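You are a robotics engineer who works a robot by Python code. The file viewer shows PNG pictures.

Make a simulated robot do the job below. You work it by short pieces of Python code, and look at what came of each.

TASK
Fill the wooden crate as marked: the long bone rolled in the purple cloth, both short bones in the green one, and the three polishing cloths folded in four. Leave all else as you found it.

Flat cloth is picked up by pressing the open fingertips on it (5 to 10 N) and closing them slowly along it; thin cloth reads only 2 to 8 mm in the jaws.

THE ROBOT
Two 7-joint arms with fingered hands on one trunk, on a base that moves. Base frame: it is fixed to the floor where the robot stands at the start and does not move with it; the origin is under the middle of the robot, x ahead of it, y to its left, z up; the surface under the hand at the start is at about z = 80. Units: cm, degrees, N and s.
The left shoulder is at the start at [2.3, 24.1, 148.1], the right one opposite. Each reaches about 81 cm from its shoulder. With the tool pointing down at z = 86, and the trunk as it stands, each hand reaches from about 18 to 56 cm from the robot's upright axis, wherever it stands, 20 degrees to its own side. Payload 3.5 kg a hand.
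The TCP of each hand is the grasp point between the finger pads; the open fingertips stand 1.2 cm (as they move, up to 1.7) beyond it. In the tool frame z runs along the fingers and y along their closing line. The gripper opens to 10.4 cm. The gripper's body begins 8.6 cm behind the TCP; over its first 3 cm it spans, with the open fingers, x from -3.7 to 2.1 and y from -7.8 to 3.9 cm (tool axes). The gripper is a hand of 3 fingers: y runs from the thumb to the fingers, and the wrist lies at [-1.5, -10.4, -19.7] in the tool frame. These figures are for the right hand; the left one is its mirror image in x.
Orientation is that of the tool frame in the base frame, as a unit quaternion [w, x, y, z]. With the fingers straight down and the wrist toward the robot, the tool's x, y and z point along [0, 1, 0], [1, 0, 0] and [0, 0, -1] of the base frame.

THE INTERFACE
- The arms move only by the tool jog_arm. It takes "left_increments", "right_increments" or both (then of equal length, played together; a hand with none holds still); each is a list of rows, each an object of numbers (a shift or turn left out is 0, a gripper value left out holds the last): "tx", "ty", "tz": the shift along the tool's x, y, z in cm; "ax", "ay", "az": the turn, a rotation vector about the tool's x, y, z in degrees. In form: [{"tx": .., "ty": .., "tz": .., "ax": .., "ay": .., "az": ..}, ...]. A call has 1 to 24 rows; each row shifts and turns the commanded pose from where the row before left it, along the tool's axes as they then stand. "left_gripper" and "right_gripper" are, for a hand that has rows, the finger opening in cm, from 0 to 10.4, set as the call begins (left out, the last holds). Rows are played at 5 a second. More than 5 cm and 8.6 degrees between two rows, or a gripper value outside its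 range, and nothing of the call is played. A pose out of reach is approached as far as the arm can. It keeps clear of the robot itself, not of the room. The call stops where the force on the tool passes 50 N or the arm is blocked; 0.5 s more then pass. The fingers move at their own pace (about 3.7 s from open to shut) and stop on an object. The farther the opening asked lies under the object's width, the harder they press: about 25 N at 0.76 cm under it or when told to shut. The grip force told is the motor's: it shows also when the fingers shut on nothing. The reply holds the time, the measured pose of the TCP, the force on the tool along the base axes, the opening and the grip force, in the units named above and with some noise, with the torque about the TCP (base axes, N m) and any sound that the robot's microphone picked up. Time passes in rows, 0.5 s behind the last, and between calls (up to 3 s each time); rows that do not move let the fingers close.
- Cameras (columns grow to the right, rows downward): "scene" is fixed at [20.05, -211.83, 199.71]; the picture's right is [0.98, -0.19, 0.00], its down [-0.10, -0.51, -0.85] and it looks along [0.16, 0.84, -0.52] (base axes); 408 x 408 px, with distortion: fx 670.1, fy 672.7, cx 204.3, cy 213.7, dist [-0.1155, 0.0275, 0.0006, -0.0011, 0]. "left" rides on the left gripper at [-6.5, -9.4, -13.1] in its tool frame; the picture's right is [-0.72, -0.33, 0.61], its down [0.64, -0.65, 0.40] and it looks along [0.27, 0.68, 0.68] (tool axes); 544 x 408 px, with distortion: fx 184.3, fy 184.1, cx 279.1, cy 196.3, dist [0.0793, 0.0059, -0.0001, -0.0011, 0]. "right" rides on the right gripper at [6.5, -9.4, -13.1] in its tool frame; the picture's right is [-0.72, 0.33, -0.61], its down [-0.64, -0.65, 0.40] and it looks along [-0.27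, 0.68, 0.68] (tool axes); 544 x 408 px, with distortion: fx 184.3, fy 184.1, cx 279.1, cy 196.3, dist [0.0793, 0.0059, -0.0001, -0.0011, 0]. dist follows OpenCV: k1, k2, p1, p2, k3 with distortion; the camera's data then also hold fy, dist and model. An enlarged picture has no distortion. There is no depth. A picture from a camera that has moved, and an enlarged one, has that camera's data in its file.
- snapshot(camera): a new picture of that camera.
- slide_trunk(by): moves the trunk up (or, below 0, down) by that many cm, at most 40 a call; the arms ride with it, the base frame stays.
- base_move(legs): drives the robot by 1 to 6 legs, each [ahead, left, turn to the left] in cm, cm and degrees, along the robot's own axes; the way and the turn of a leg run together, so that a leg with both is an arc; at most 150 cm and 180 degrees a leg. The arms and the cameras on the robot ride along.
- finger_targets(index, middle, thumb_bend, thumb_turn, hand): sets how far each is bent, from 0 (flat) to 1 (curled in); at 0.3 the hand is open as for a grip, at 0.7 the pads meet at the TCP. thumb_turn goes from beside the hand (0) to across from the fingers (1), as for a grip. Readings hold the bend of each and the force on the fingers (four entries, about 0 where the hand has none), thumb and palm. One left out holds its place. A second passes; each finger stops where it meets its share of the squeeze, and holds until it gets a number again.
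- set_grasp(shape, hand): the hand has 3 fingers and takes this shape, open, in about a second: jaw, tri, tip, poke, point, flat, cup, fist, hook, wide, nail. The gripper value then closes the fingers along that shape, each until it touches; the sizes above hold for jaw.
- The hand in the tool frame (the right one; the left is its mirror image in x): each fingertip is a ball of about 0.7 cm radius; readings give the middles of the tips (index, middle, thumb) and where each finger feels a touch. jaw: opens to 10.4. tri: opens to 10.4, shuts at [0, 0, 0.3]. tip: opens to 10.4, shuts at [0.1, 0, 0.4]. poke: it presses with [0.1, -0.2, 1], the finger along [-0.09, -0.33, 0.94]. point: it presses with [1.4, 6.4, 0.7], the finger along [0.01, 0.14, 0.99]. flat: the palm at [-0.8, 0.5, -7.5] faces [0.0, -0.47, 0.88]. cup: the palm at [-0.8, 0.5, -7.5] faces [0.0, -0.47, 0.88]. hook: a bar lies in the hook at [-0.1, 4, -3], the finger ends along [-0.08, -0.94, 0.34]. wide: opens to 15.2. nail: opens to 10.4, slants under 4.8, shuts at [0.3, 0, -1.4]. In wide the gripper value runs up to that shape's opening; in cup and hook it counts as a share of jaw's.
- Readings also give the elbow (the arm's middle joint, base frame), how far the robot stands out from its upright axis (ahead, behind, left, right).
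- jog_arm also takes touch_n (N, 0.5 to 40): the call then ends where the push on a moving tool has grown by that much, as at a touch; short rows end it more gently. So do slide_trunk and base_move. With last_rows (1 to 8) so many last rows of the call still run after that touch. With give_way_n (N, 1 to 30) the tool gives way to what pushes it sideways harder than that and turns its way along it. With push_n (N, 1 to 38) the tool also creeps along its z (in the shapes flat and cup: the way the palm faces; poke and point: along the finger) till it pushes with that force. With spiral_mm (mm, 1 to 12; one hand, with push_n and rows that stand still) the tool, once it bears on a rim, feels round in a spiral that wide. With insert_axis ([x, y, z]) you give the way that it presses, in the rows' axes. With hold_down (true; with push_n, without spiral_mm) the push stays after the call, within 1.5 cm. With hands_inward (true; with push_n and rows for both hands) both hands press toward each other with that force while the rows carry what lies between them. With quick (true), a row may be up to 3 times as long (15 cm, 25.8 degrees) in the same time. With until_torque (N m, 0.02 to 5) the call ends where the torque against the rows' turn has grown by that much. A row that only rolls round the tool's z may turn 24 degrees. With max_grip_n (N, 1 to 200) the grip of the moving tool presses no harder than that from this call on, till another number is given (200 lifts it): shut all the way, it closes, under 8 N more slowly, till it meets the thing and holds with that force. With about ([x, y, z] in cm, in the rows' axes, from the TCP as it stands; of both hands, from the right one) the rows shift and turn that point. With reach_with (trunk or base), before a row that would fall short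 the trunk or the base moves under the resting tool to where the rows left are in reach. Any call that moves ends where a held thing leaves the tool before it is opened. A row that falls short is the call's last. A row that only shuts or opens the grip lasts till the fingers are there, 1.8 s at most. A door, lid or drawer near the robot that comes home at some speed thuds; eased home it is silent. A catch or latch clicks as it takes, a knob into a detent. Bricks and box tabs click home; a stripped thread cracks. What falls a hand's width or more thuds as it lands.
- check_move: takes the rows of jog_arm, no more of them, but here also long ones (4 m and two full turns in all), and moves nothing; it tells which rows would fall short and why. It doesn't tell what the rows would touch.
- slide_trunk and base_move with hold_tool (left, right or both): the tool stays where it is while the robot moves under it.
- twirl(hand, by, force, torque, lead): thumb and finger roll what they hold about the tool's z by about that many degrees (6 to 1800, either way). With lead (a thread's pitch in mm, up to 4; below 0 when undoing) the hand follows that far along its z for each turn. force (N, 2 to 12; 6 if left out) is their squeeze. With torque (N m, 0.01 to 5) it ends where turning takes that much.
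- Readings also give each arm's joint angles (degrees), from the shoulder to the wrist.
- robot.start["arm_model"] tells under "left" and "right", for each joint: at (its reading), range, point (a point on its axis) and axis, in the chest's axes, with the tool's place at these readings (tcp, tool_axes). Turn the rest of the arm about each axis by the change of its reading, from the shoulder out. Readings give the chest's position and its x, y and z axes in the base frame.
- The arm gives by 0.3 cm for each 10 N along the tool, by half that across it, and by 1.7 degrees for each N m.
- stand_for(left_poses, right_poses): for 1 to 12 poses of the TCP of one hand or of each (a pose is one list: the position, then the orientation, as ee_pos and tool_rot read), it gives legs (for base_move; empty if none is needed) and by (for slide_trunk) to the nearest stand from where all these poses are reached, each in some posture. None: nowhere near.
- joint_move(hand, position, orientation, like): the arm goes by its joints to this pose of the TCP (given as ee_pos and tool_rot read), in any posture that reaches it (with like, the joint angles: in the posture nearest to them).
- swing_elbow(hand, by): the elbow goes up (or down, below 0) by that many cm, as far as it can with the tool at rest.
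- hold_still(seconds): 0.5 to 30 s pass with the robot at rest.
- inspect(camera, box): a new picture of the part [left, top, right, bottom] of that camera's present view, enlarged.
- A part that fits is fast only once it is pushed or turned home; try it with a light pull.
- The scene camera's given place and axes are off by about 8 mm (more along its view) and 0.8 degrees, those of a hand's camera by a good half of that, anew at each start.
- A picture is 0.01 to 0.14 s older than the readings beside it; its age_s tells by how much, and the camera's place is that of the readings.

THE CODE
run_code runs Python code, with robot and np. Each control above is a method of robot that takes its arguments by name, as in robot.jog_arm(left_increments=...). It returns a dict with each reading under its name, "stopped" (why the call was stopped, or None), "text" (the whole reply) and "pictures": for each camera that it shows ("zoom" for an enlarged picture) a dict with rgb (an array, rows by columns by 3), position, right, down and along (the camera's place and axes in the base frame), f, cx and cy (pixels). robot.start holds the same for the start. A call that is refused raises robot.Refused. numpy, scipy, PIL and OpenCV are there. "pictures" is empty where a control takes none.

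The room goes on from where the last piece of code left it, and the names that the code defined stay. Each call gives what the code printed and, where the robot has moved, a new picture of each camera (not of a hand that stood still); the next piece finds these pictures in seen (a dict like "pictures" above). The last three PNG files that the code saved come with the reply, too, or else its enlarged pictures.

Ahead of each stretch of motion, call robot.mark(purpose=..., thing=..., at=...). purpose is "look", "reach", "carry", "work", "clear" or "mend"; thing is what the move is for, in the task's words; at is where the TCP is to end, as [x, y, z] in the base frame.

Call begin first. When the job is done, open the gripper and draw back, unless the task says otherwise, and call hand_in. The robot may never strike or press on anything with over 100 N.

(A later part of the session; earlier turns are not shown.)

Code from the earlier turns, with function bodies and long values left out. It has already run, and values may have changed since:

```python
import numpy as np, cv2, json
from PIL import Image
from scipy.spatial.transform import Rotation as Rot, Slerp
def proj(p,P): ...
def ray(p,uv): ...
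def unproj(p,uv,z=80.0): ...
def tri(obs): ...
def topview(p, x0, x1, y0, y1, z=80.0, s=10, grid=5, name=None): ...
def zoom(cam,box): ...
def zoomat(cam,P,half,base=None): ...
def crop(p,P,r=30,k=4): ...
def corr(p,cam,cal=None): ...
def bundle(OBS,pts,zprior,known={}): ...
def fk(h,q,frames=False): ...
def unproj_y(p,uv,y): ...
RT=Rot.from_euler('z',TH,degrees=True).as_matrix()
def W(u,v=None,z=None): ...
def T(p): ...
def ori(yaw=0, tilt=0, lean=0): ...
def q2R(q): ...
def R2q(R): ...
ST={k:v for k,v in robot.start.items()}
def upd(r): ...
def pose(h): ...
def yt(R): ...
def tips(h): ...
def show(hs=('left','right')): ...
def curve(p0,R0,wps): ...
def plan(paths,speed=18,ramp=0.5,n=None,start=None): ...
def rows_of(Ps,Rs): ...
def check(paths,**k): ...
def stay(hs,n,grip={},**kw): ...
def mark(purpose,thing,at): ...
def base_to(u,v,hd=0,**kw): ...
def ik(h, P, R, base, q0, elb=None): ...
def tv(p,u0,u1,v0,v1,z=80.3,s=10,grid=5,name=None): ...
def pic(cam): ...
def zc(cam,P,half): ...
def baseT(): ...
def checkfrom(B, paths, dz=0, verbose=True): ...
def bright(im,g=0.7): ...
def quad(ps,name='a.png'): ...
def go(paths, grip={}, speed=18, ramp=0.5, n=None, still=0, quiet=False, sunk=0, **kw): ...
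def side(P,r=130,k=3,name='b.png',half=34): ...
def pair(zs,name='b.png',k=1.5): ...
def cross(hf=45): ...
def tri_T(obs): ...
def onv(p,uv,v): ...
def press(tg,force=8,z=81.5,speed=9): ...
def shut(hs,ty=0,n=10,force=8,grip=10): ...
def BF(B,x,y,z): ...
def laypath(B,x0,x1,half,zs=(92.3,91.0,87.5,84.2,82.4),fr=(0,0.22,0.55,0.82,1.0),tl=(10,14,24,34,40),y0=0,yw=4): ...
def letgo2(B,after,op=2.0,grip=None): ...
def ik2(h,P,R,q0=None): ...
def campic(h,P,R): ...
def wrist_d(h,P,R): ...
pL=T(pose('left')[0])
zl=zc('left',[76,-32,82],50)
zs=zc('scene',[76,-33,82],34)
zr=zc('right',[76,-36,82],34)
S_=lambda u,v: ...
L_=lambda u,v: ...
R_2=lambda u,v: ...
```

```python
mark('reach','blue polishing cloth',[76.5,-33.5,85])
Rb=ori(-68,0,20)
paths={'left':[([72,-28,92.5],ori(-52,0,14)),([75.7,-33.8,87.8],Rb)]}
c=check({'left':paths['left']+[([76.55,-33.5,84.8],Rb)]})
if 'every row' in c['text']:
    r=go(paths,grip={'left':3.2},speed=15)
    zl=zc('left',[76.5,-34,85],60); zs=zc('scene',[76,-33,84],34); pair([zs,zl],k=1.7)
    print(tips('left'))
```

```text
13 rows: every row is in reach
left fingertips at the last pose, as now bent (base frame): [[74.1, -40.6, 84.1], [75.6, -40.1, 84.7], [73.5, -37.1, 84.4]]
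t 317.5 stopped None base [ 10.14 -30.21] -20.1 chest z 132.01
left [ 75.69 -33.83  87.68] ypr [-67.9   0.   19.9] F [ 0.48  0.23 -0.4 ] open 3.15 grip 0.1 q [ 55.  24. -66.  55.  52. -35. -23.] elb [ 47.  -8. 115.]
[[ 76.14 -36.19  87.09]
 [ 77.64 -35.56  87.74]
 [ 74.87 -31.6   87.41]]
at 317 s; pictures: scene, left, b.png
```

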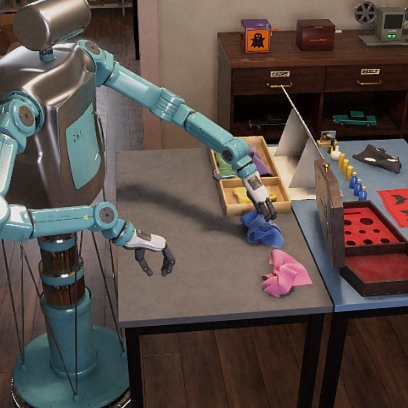

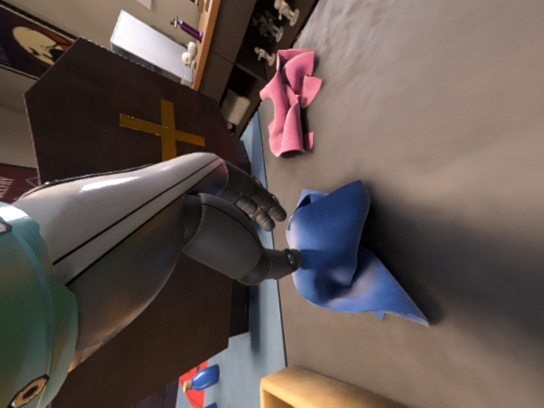

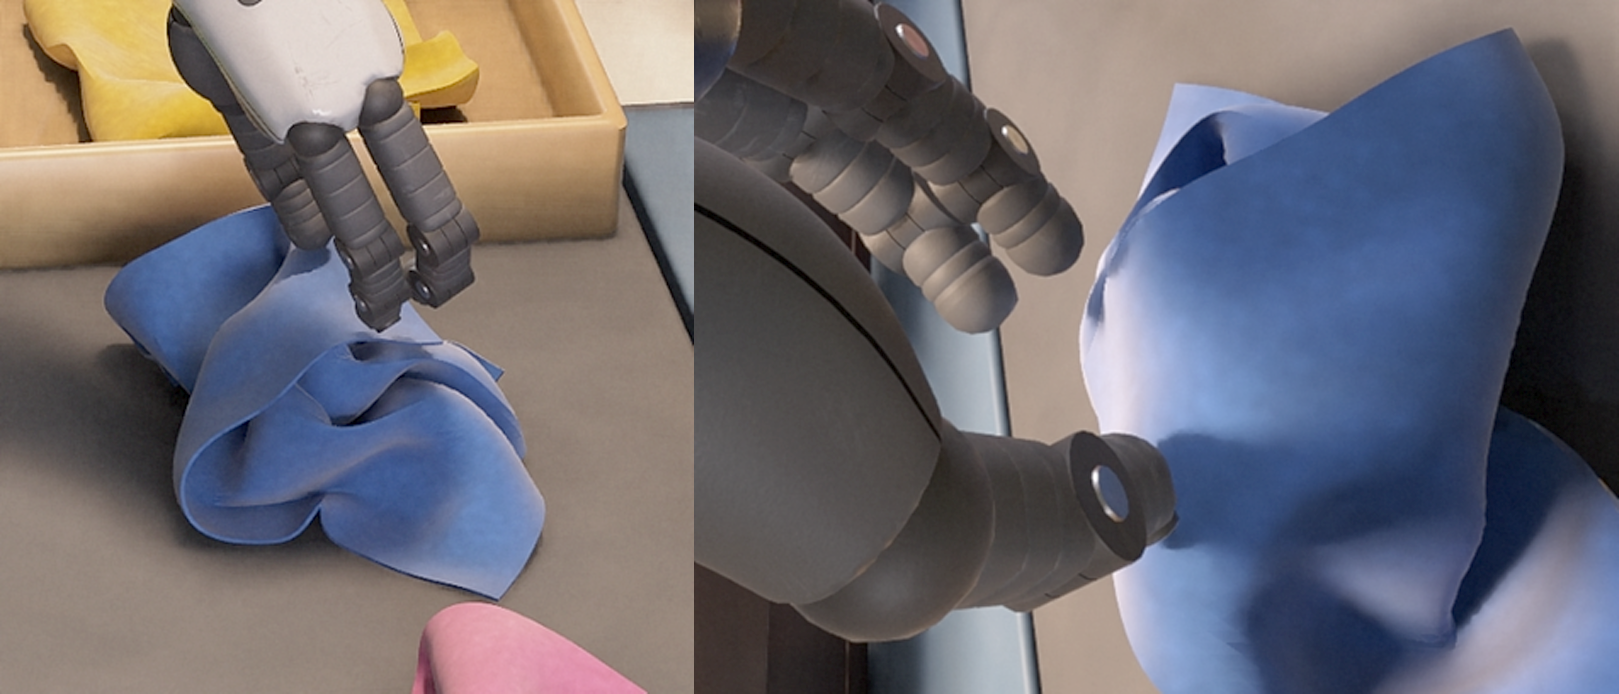

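```python
r=go({'left':[([76.15,-33.7,84.9],ori(-68,-5,20))]},speed=7,ramp=0.3)
print(tips('left'))
zl=zc('left',[76.5,-34,85],50); zs=zc('scene',[76,-33,84],34); zr=zc('right',[76,-34,84],34); quad([zs,zl,zr])
```

```text
t 318.7 stopped None base [ 10.14 -30.21] -20.1 chest z 132.01
left [ 76.14 -33.69  84.89] ypr [-67.9  -5.1  19.8] F [ 0.23 -0.48  0.4 ] open 3.15 grip 0.0 q [ 57.  16. -67.  40.  57. -34. -32.] elb [ 47. -12. 115.]
[[ 76.55 -35.99  84.1 ]
 [ 78.08 -35.41  84.74]
 [ 75.31 -31.44  84.83]]
at 319 s; pictures: scene, left, a.png
```

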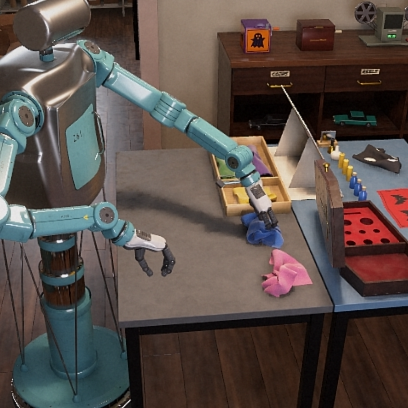

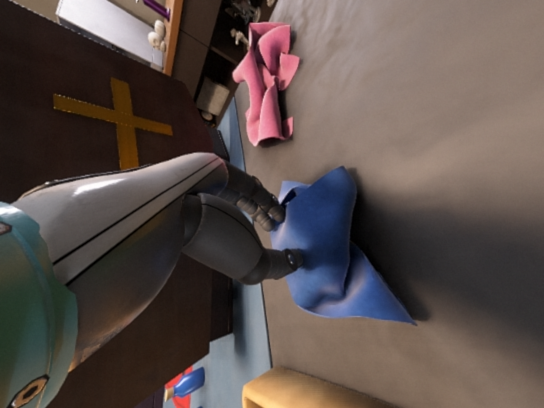

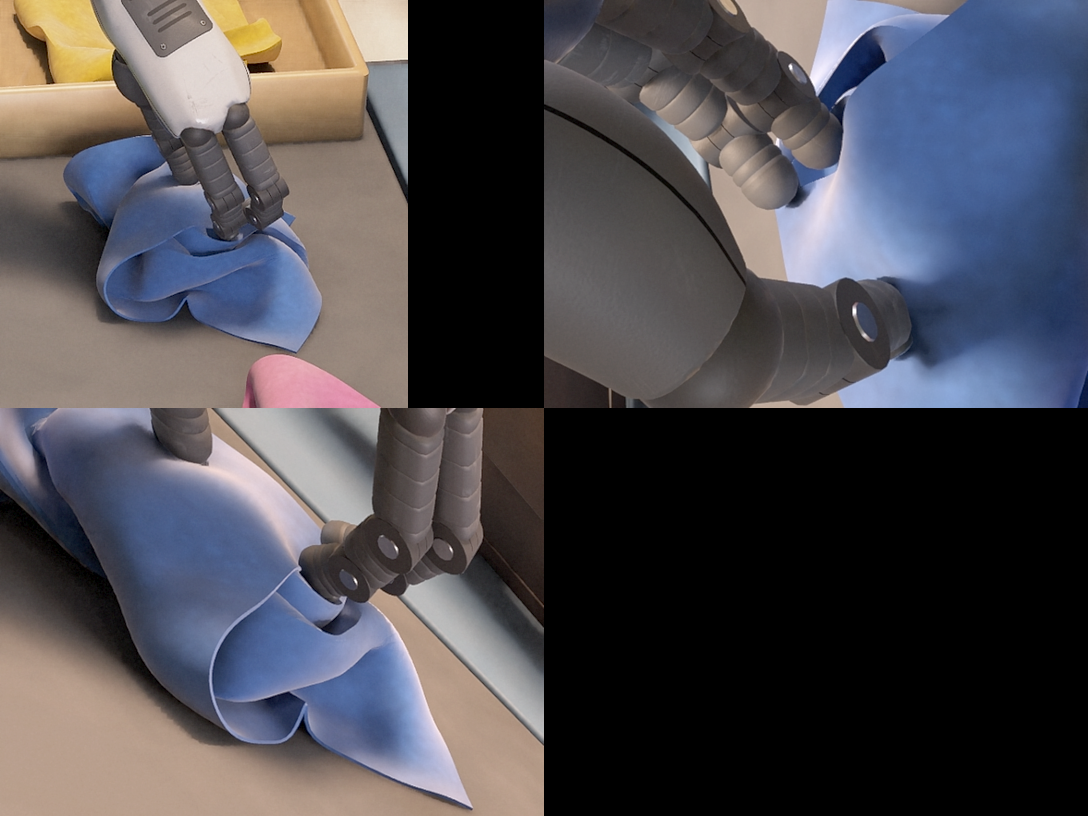

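```python
import inspect as _i
show()
```

```text
t 318.7 stopped None base [ 10.14 -30.21] -20.1 chest z 132.01
left [ 76.14 -33.69  84.89] ypr [-67.9  -5.1  19.8] F [ 0.23 -0.48  0.4 ] open 3.15 grip 0.0 q [ 57.  16. -67.  40.  57. -34. -32.] elb [ 47. -12. 115.]
right [ 39.63 -70.61  96.02] ypr [-0.4  8.  -0.4] F [-0.11  0.19 -0.3 ] open 2.07 grip 0.0 q [ 29.  72. -56. 123.  27. -40.  48.] elb [  2. -83. 122.]
at 319 s; pictures: none, as the robot has not moved
```

```python
print(tips('left').round(2), ST['left_finger forces'])
pl=pic('left'); pr=pic('right'); ps=pic('scene')
L=T(pose('left')[0])
pair([zc('left',L,70),zc('right',[76,-38,83],40)],'b.png',1.6)
quad([pl,pr,zc('scene',[76,-45,84],40),zc('left',L,35)])
```

```text
[[ 76.55 -35.99  84.1 ]
 [ 78.08 -35.41  84.74]
 [ 75.31 -31.44  84.83]] [0.0, 0.0, 0.0, 0.0, 0.1, 0.0]
at 319 s; pictures: b.png, a.png
```

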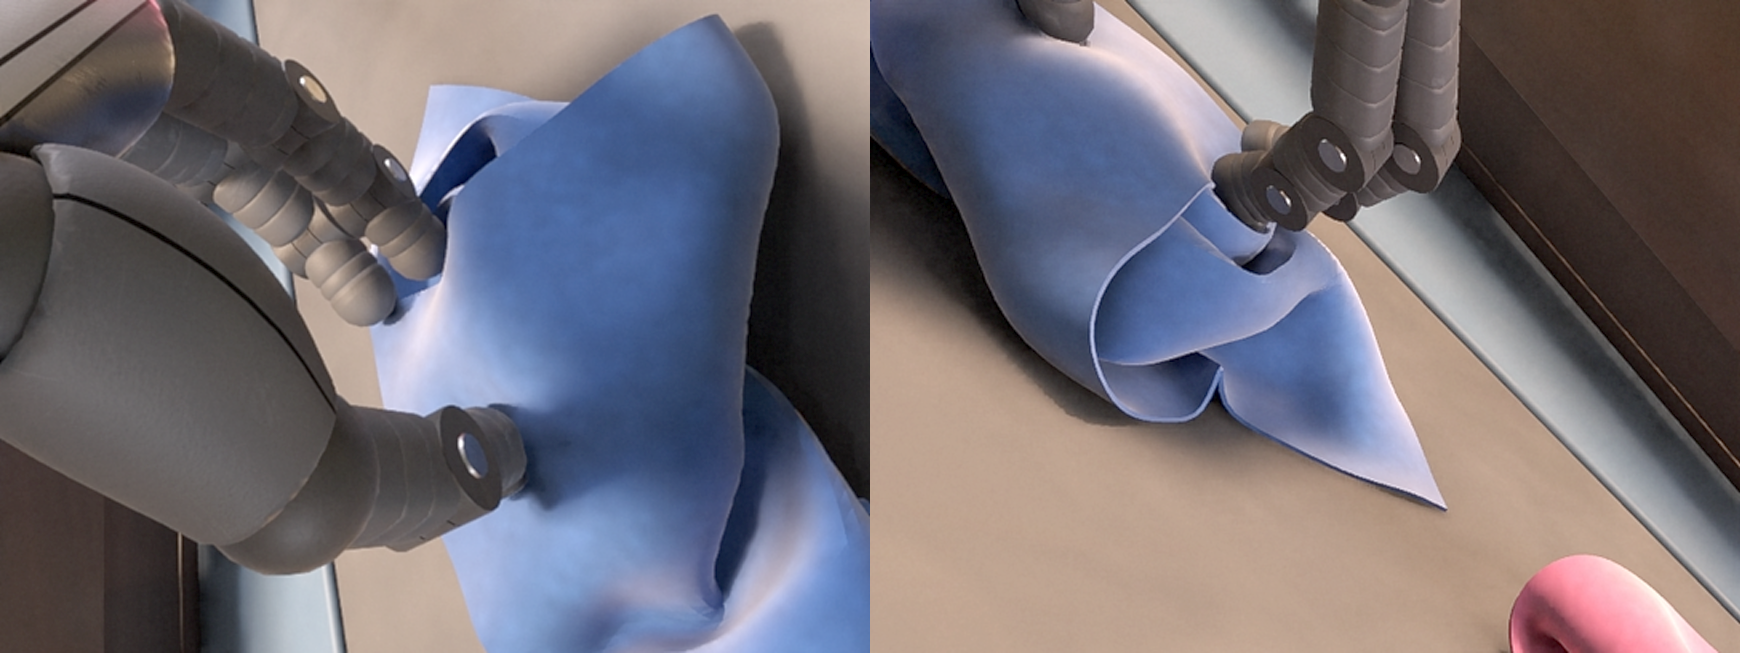

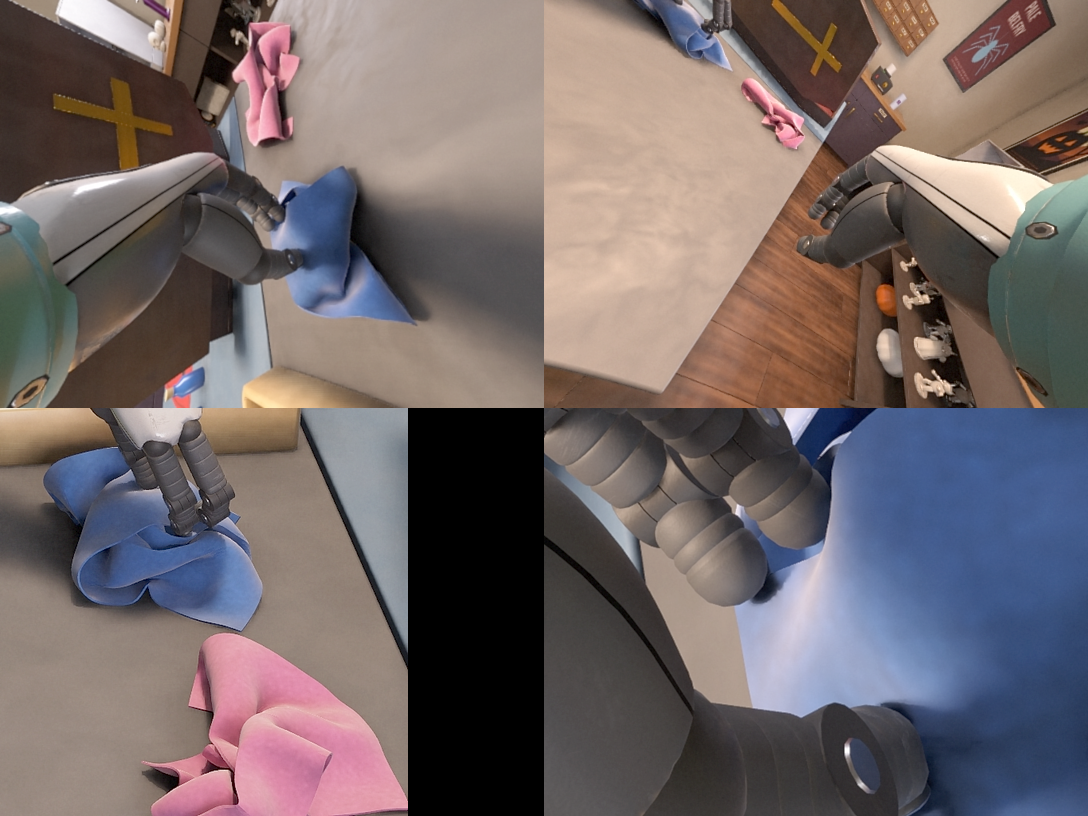

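```python
L=T(pose('left')[0])
mark('reach','blue polishing cloth',L+[0,0,-0.4])
go({'left':[(L+[0,0,-0.4],None)]},grip={'left':0},n=3,ramp=0,still=6,max_grip_n=10)
f=np.array(ST['left_fingertips']); print('gaps',(f[:2,1]-f[2,1]).round(2), ST['left_finger forces'])
L=T(pose('left')[0])
pair([zc('left',L,60),zc('right',[76,-35,83],30)],'b.png',1.6)
```

```text
t 320.9 stopped None base [ 10.14 -30.21] -20.1 chest z 132.01
left [ 76.13 -33.66  84.56] ypr [-68.   -5.1  19.8] F [-0.16 -0.61  0.1 ] open 0.0 grip 10.4 q [ 57.  16. -67.  39.  57. -34. -33.] elb [ 47. -12. 115.]
gaps [1.49 1.2 ] [0.0, 0.1, 0.0, 0.0, 0.1, 0.0]
at 321 s; pictures: scene, left, b.png
```

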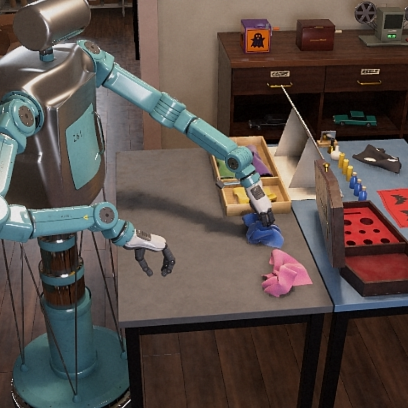

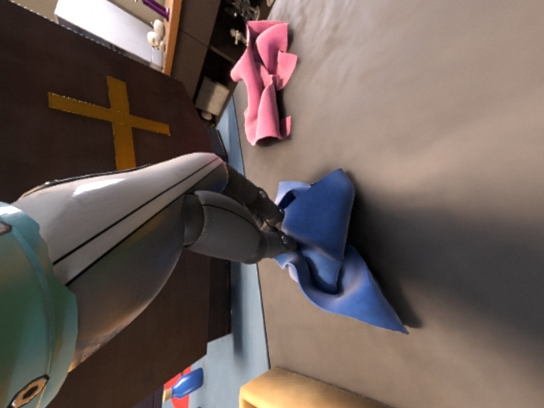

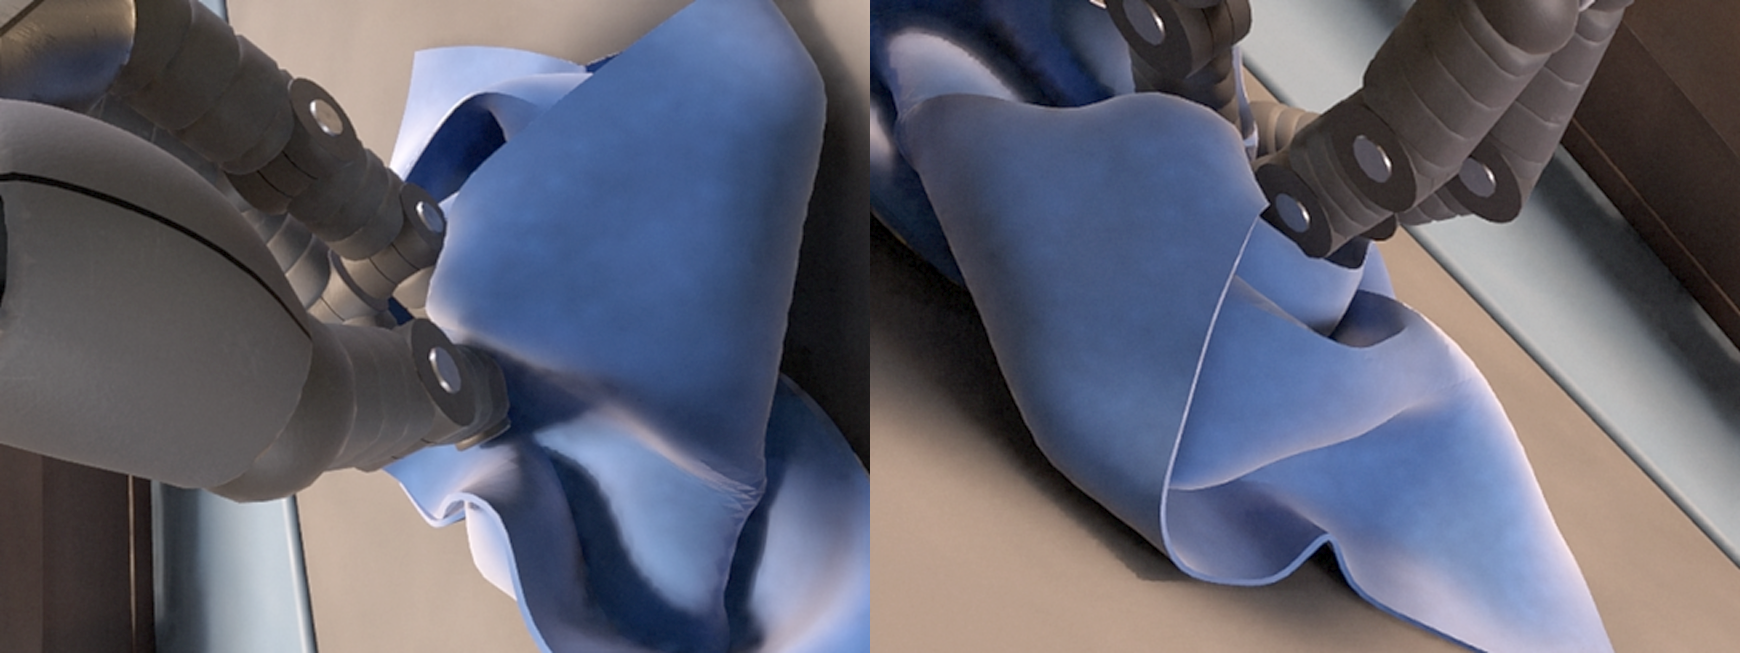

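```python
B=tuple(baseT()); print(B)
L=T(pose('left')[0])
pL=[(L+[-1.5,0,7],ori(-62,2,14)),([68,-35.5,103],ori(-45,20,4)),(BF(B,48,5,116),ori(B[2]-8,42,-5))]
pR=[(BF(B,41,-22,97),ori(B[2]-4,12,20)),(BF(B,42,-17,97),ori(B[2]-15,15,55))]
print(pL[-1][0],pR[-1][0])
check({'left':pL,'right':pR})
for yw in (-50,-30,-10,10):
  for ln in (60,90):
    P=BF(B,47,0,94)
    t=checkfrom(B,{'right':pR+[(P,ori(B[2]+yw,0,ln))]},verbose=False); print(yw,ln,round(wrist_d('right',P,ori(B[2]+yw,0,ln)),1),t[:200])
```

```text
(np.float64(10.141777692850017), np.float64(-30.206125955322538), np.float64(-20.1))
[ 56.94 -42.01 116.  ] [ 43.74 -60.6   97.  ]
14 rows: every row is in reach
left fingertips at the last pose, as now bent (base frame): [[54.0, -46.9, 116.1], [54.9, -45.4, 115.6], [53.5, -45.8, 115.0]]
right fingertips at the last pose, as now bent (base frame): [[41.1, -64.0, 97.7], [40.7, -65.0, 96.4], [38.3, -62.2, 96.4]]
-50 60 42.4 every row is in reach
-50 90 48.7 right hand would fall short: row 3 (row 3: the arm would meet the robot's body; short by 0.7 cm and 2.0 degrees; the last pose is in reach with the trunk moved by -5.0 cm; with reach_with the robot lo
-30 60 41.0 every row is in reach
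-30 90 47.8 every row is in reach
-10 60 42.5 every row is in reach
-10 90 49.5 every row is in reach
10 60 46.6 every row is in reach
10 90 53.6 every row is in reach
at 321 s; pictures: scene
```

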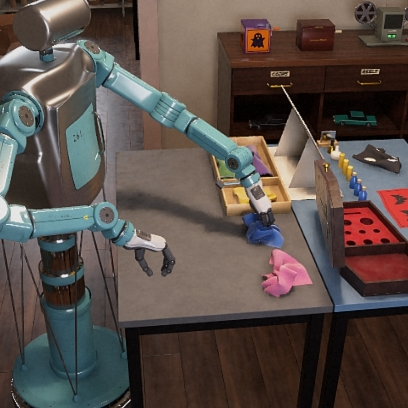

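```python
mark('carry','blue polishing cloth',pL[-1][0])
go({'left':pL,'right':pR},grip={'right':5.0},speed=16)
f=np.array(ST['left_fingertips']); print('gaps',(f[:2,1]-f[2,1]).round(2), ST['left_finger forces'])
L=T(pose('left')[0]); C=L-[0,0,15]
pl=pic('left'); pr=pic('right')
pair([zc('scene',C,45),zc('right',C,130)],'b.png',2)
```

```text
t 324.5 stopped None base [ 10.14 -30.21] -20.1 chest z 131.99
left [ 56.87 -42.08 115.91] ypr [-28.5  41.7  -4.8] F [0.88 3.17 1.  ] open 0.0 grip 10.4 q [ 34.  21. -50. 133. -16. -77.  50.] elb [ 41.  -6. 108.]
right [ 43.71 -60.63  97.03] ypr [-34.9  15.1  55. ] F [-0.69 -1.55  2.1 ] open 4.85 grip 0.0 q [ -7.  48. -27. 116. -11. -12. 104.] elb [ -3. -74. 110.]
gaps [1.44 1.05] [0.1, 0.0, 0.0, 0.1, 0.1, 0.0]
at 325 s; pictures: scene, right, left, b.png
```

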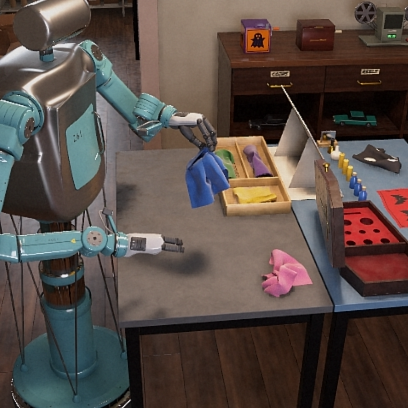

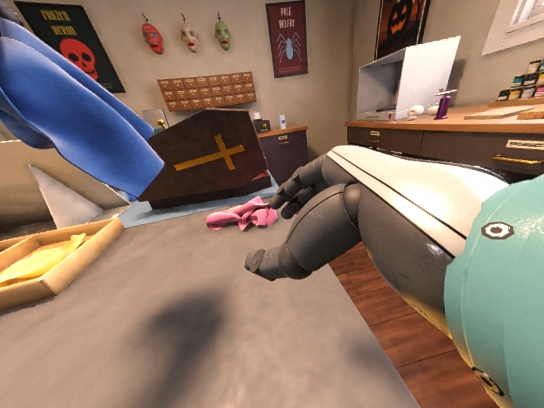

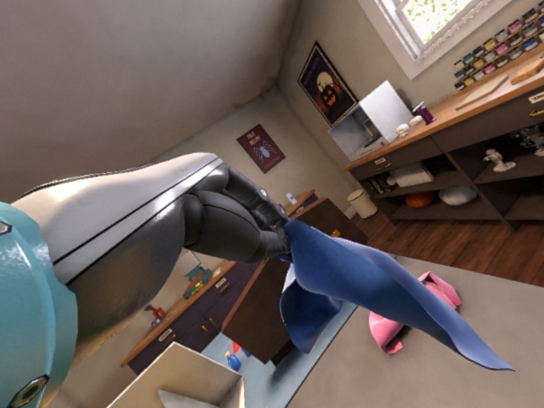

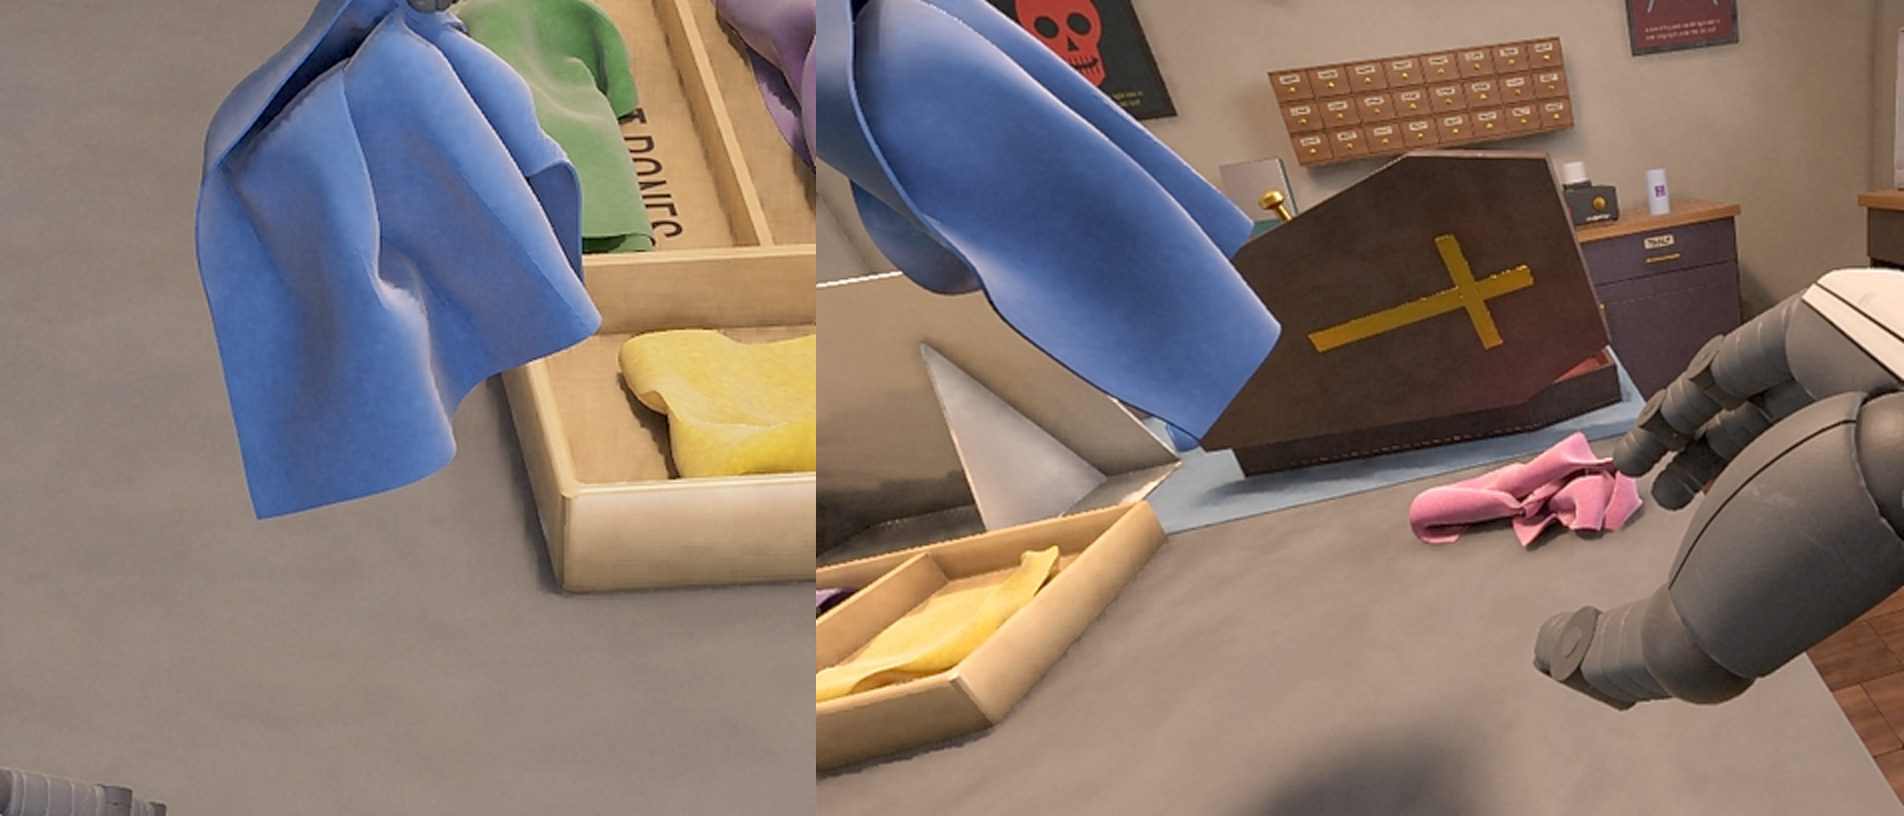

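```python
L=T(pose('left')[0]); C=L-[0,0,10]
zs=zc('scene',C,45); zr=zc('right',C+[0,0,-3],100); zl=zc('left',L+[0,-3,-6],120); pl=pic('left'); pr=pic('right')
pair([zs,zl],'a.png',2); pair([zr,zc('left',L,50)],'b.png',2)
```

```text
at 325 s; pictures: a.png
```

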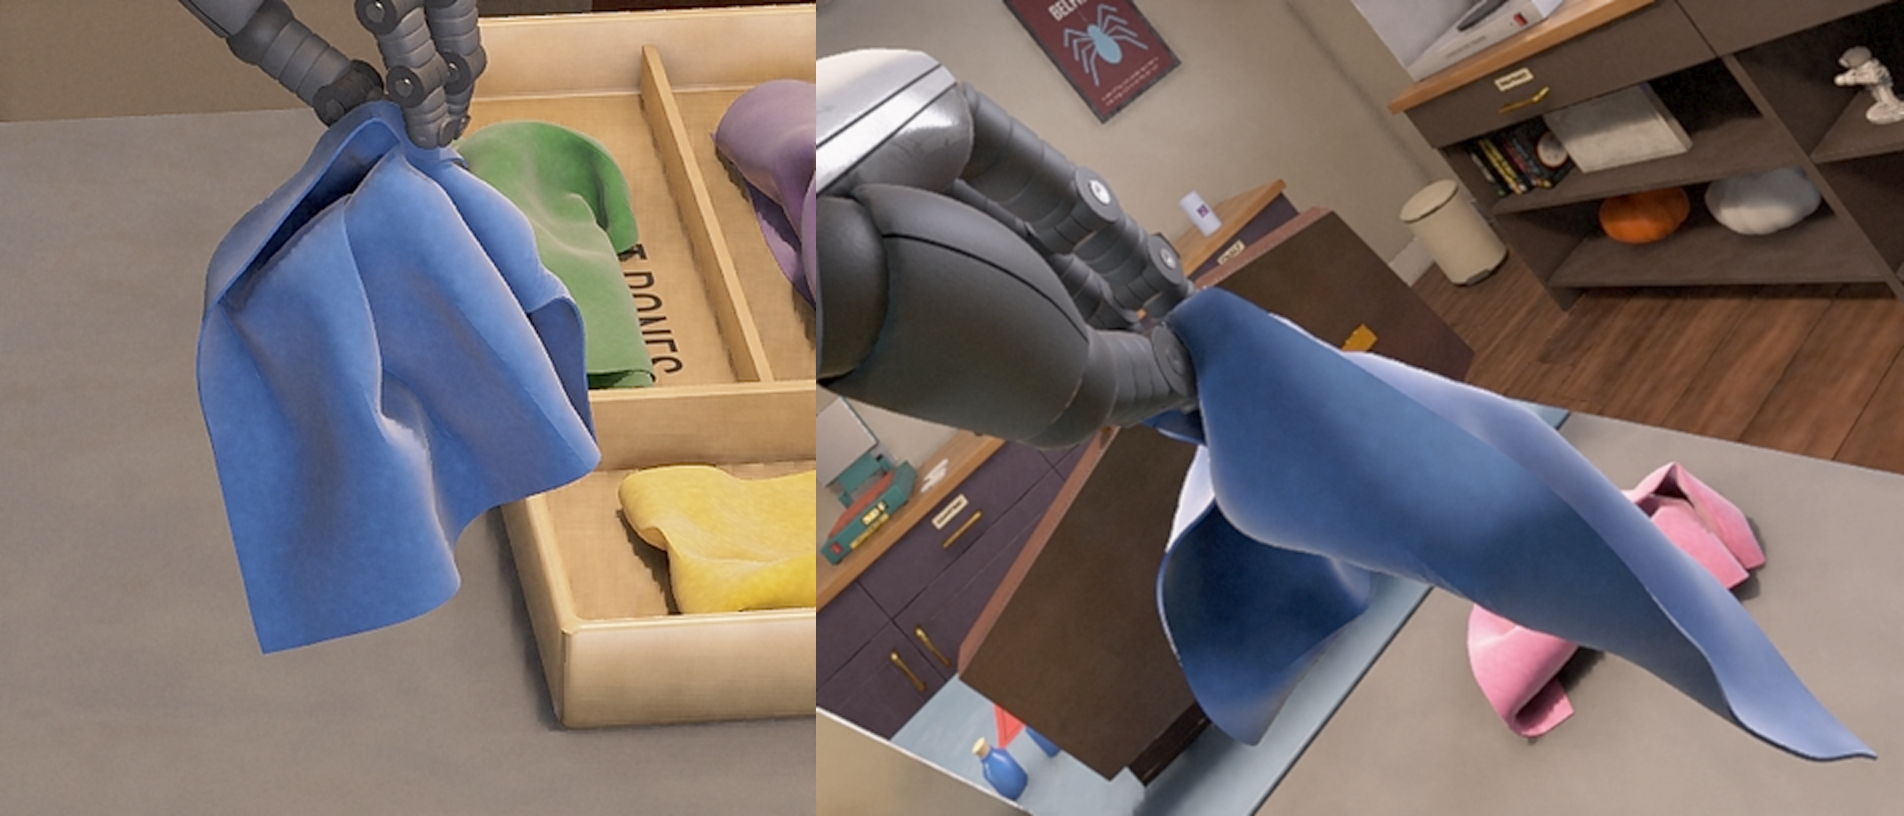

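View b.png

```text
The path b.png is not an absolute path, it should start with `/`. Maybe you meant /b.png?
```

```python
X,e=tri_T([(zs,(263/2,654/2)),(zl,((1876-816)/2,757/2))]); print('A',X,e,np.linalg.norm(X-L))
z1=zc('scene',L-[0,0,3],20); z2=zc('left',L-[0,0,1],45); z3=zc('right',L-[0,0,10],110)
pair([z1,z2],'c.png',2); pair([z3,pr],'d.png',2)
```

```text
A [ 51.61 -46.99  99.99] [array([-0.4,  0.2]), array([-1.3, -0.7])] 17.473279981005323
at 325 s; pictures: c.png
```

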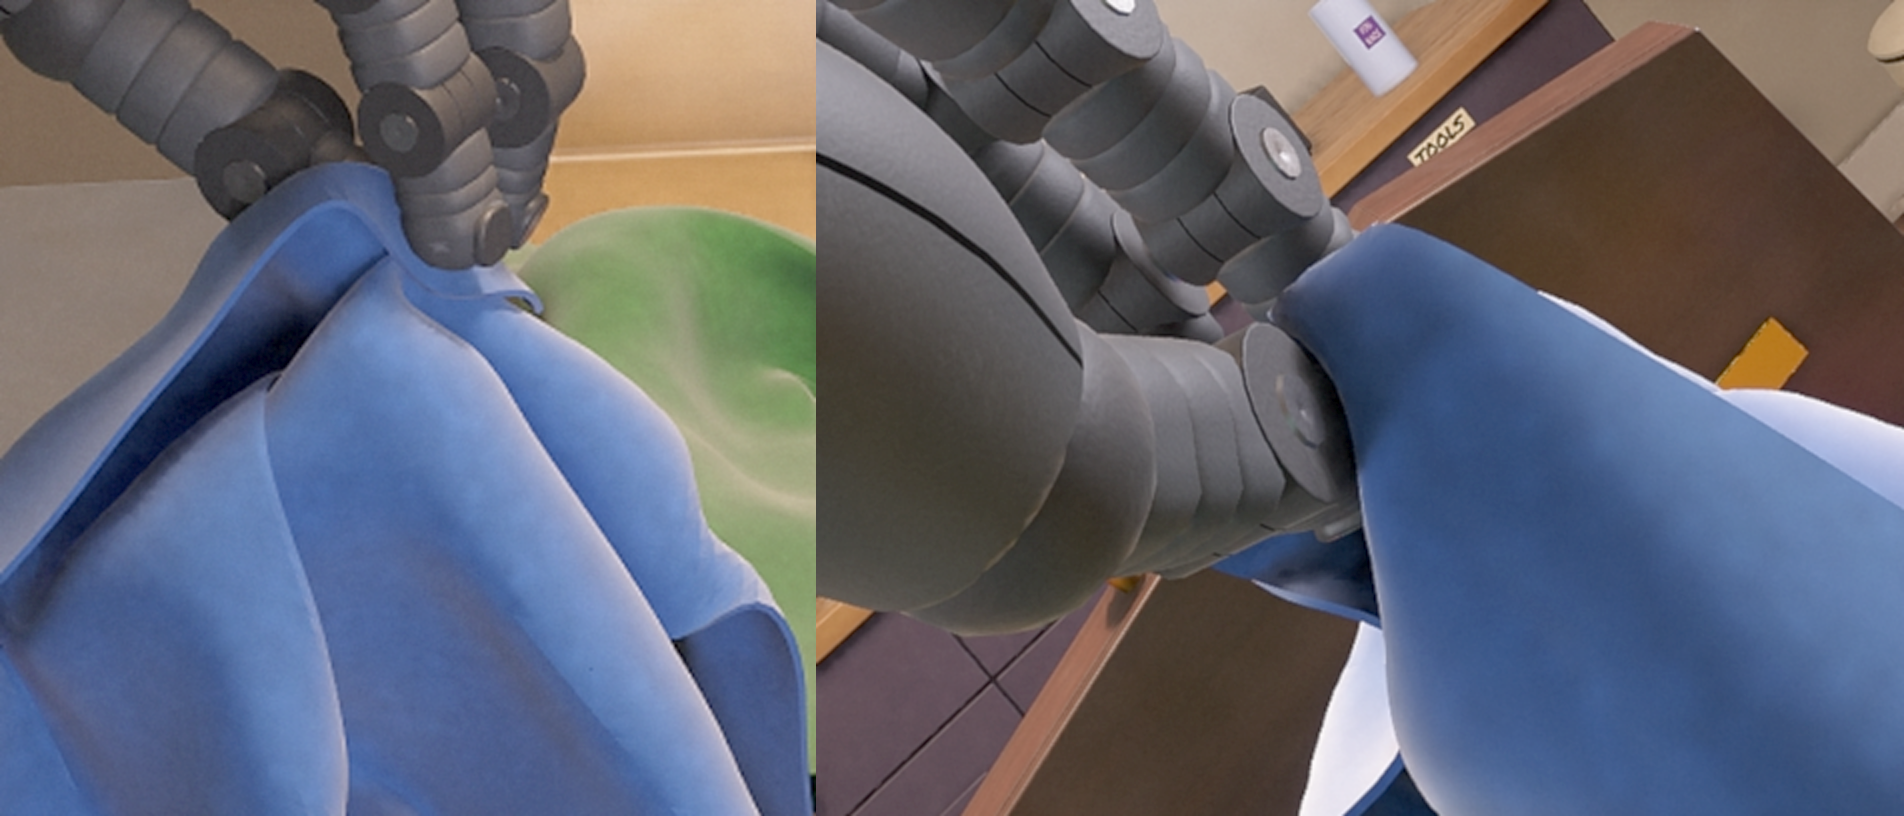

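```python
A=X
za=zc('scene',A+[2,0,4],22); zb=zc('right',A+[1,0,4],70); zl2=zc('left',A+[1,0,3],60)
pair([za,zb,zl2],'a.png',1.5)
```

```text
at 325 s; pictures: none, as the robot has not moved
```

```python
quad([zb,zl2,za,zr],'a.png')
```

```text
at 325 s; pictures: a.png
```

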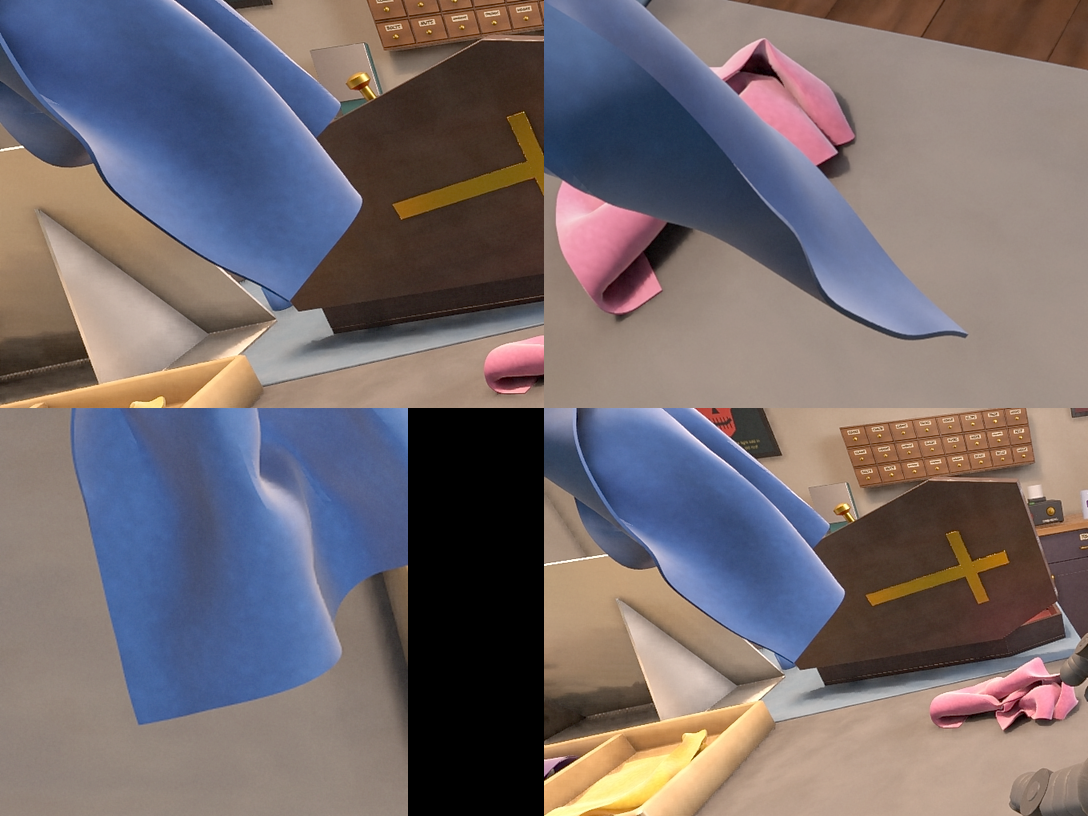

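```python
def curve3(p1,pts,p2,poly):
    poly=np.array(poly,float); S=np.vstack([np.linspace(a,b,40) for a,b in zip(poly[:-1],poly[1:])]); out=[]
    for q in pts:
        best=min(((np.abs(np.concatenate(e)).sum(),X) for X,e in (tri_T([(p1,q),(p2,tuple(s))]) for s in S)),key=lambda t:t[0]); out.append(best[1]); print(q,best[1].round(2),round(best[0],2))
    return np.array(out)
A,e=tri_T([(zb,(291,302)),(zl2,(423,335)),(za,(139,316))]); print(A,e)
E1=curve3(za,[(200,303),(260,289),(310,275)],zb,[(291,302),(325,258),(360,210)])
E2=curve3(za,[(123,256),(107,196),(92,140),(77,85)],zl2,[(423,335),(400,335),(365,339),(330,328),(290,305),(270,280),(255,245),(235,220),(195,170)])
E3=curve3(zb,[(260,287),(225,270),(185,248),(150,222),(103,180)],zl2,[(423,335),(400,335),(365,339),(330,328),(290,305),(270,280),(255,245),(235,220),(195,170)])
```

```text
[ 51.63 -47.11 100.16] [array([-2.6,  5.3]), array([ -6.8, -12.6]), array([ 0.1, -1.7])]
(200, 303) [ 53.52 -47.05 100.41] 0.5
(260, 289) [ 55.29 -47.8  101.24] 0.5
(310, 275) [ 56.71 -48.64 102.15] 0.4
(123, 256) [ 51.27 -45.85 101.53] 0.7
(107, 196) [ 50.88 -44.99 103.19] 0.7
(92, 140) [ 50.48 -44.43 104.88] 0.5
(77, 85) [ 50.04 -44.39 106.82] 0.5
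(260, 287) [ 52.84 -45.84 100.83] 0.2
(225, 270) [ 52.09 -45.45 101.93] 0.3
(185, 248) [ 51.45 -45.02 103.11] 0.3
(150, 222) [ 51.05 -44.72 104.24] 0.3
(103, 180) [ 50.46 -44.54 105.82] 0.3
at 325 s; pictures: none, as the robot has not moved
```

```python
def Rz(d): return Rot.from_euler('z',d,degrees=True).as_matrix()
def frame(z,y):
    z=np.array(z,float); z/=np.linalg.norm(z); y=np.array(y,float); y-=z*(y@z); y/=np.linalg.norm(y)
    return RT@np.column_stack([np.cross(y,z),y,z])
e1=np.array([0.9,-0.25,0.35]); e2=np.array([-0.2,0.55,0.81]); nn=np.cross(e1,e2)
L,RL=T(pose('left')[0]),pose('left')[1]
G0=A+1.6*e1+1.7*e2
print(G0, G0-L)
for d in (25,40,55):
  for xy in ((50,6),(50,12),(55,6)):
    PL=BF(B,xy[0],xy[1],116); RLn=Rz(d)@RL
    G=PL+Rz(d)@(G0-L); z=Rz(d+12)@np.array([0.93,-0.25,0.2]); y=Rz(d+12)@np.array([-0.35,-0.88,0.3]); RR=frame(z,y)
    t=checkfrom(B,{'left':[(PL,RLn)],'right':[(G-6*z,RR),(G,RR)]},verbose=False)
    print(d,xy,G.round(1),yt(RR).round(0),round(wrist_d('right',G,RR),1),t[:230])
```

```text
[ 52.73 -46.58 102.1 ] [ -4.15  -4.5  -13.81]
Traceback (most recent call last):
  File "code102", line 13, in <module>
    t=checkfrom(B,{'left':[(PL,RLn)],'right':[(G-6*z,RR),(G,RR)]},verbose=False)
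  File "code13", line 12, in checkfrom
    r=robot.check_move(**a); t=' | '.join(l for l in r['text'].split('\n') if 'fingertips' not in l)
Refused: give rows for one hand, or as many for the one as for the other
at 325 s; pictures: none, as the robot has not moved
```

```python
for d in (25,40,55):
  for xy in ((50,6),(50,12),(55,6)):
    PL=BF(B,xy[0],xy[1],116); RLn=Rz(d)@RL
    G=PL+Rz(d)@(G0-L); z=Rz(d+12)@np.array([0.93,-0.25,0.2]); y=Rz(d+12)@np.array([-0.35,-0.88,0.3]); RR=frame(z,y)
    t=checkfrom(B,{'left':[(PL,RLn)]*2,'right':[(G-6*z,RR),(G,RR)]},verbose=False)
    print(d,xy,G.round(1),yt(RR).round(0),round(wrist_d('right',G,RR),1),t[:260])
```

```text
25 (50, 6) [ 57.3 -47.6 102.2] [-72.  18. 102.] 50.1 every row is in reach
25 (50, 12) [ 59.4 -42.  102.2] [-72.  18. 102.] 52.6 every row is in reach
25 (55, 6) [ 62.  -49.3 102.2] [-72.  18. 102.] 52.9 every row is in reach
40 (50, 6) [ 58.9 -47.9 102.2] [-57.  18. 102.] 50.6 every row is in reach
40 (50, 12) [ 60.9 -42.2 102.2] [-57.  18. 102.] 52.6 every row is in reach
40 (55, 6) [ 63.6 -49.6 102.2] [-57.  18. 102.] 53.7 every row is in reach
55 (50, 6) [ 60.5 -47.7 102.2] [-42.  18. 102.] 52.7 every row is in reach
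55 (50, 12) [ 62.5 -42.1 102.2] [-42.  18. 102.] 54.2 every row is in reach
55 (55, 6) [ 65.2 -49.5 102.2] [-42.  18. 102.] 56.2 every row is in reach
at 325 s; pictures: scene
```

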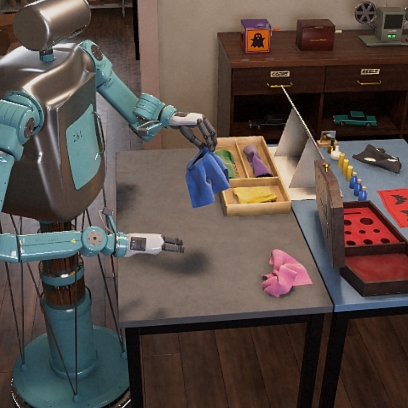

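```python
d=30; PL=BF(B,51,7,116); RLn=Rz(d)@RL
G=PL+Rz(d)@(G0-L); z=Rz(d+8)@np.array([0.93,-0.25,0.2]); y=Rz(d+8)@np.array([-0.35,-0.88,0.3]); RR=frame(z,y)
print(G,yt(RR))
paths={'left':[(PL,RLn)],'right':[(G-6.5*z,RR)]}
r=check(paths,speed=14)
if 'every row' in r['text']:
    mark('reach','blue polishing cloth',G)
    go(paths,speed=14)
    za=zc('scene',G,25); zb=zc('right',G-2*z,70); zl2=zc('left',G-2*z,70)
    quad([zb,zl2,za,pic('right')],'a.png')
```

```text
[ 59.1  -47.13 102.19] [-70.95  18.17 102.36]
13 rows: every row is in reach
left fingertips at the last pose, as now bent (base frame): [[58.1, -46.0, 116.2], [58.1, -44.2, 115.7], [57.1, -45.3, 115.2]]
right fingertips at the last pose, as now bent (base frame): [[50.8, -55.9, 102.5], [51.3, -56.3, 100.9], [49.3, -50.1, 99.9]]
t 329.9 stopped None base [ 10.14 -30.21] -20.1 chest z 132.0
left [ 60.53 -41.11 116.01] ypr [ 1.9 41.8 -4.9] F [0.32 1.13 0.8 ] open 0.0 grip 9.9 q [ 37.   4. -53. 117. -44. -98.  55.] elb [ 39. -16. 108.]
right [ 53.4  -49.65 100.93] ypr [-71.3  18.1 102.5] F [ 2.27 -5.25  3.3 ] open 4.85 grip 0.1 q [  7.   8. -45.  79.  56.  51.  33.] elb [  8. -58. 102.]
at 330 s; pictures: scene, right, left, a.png
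```

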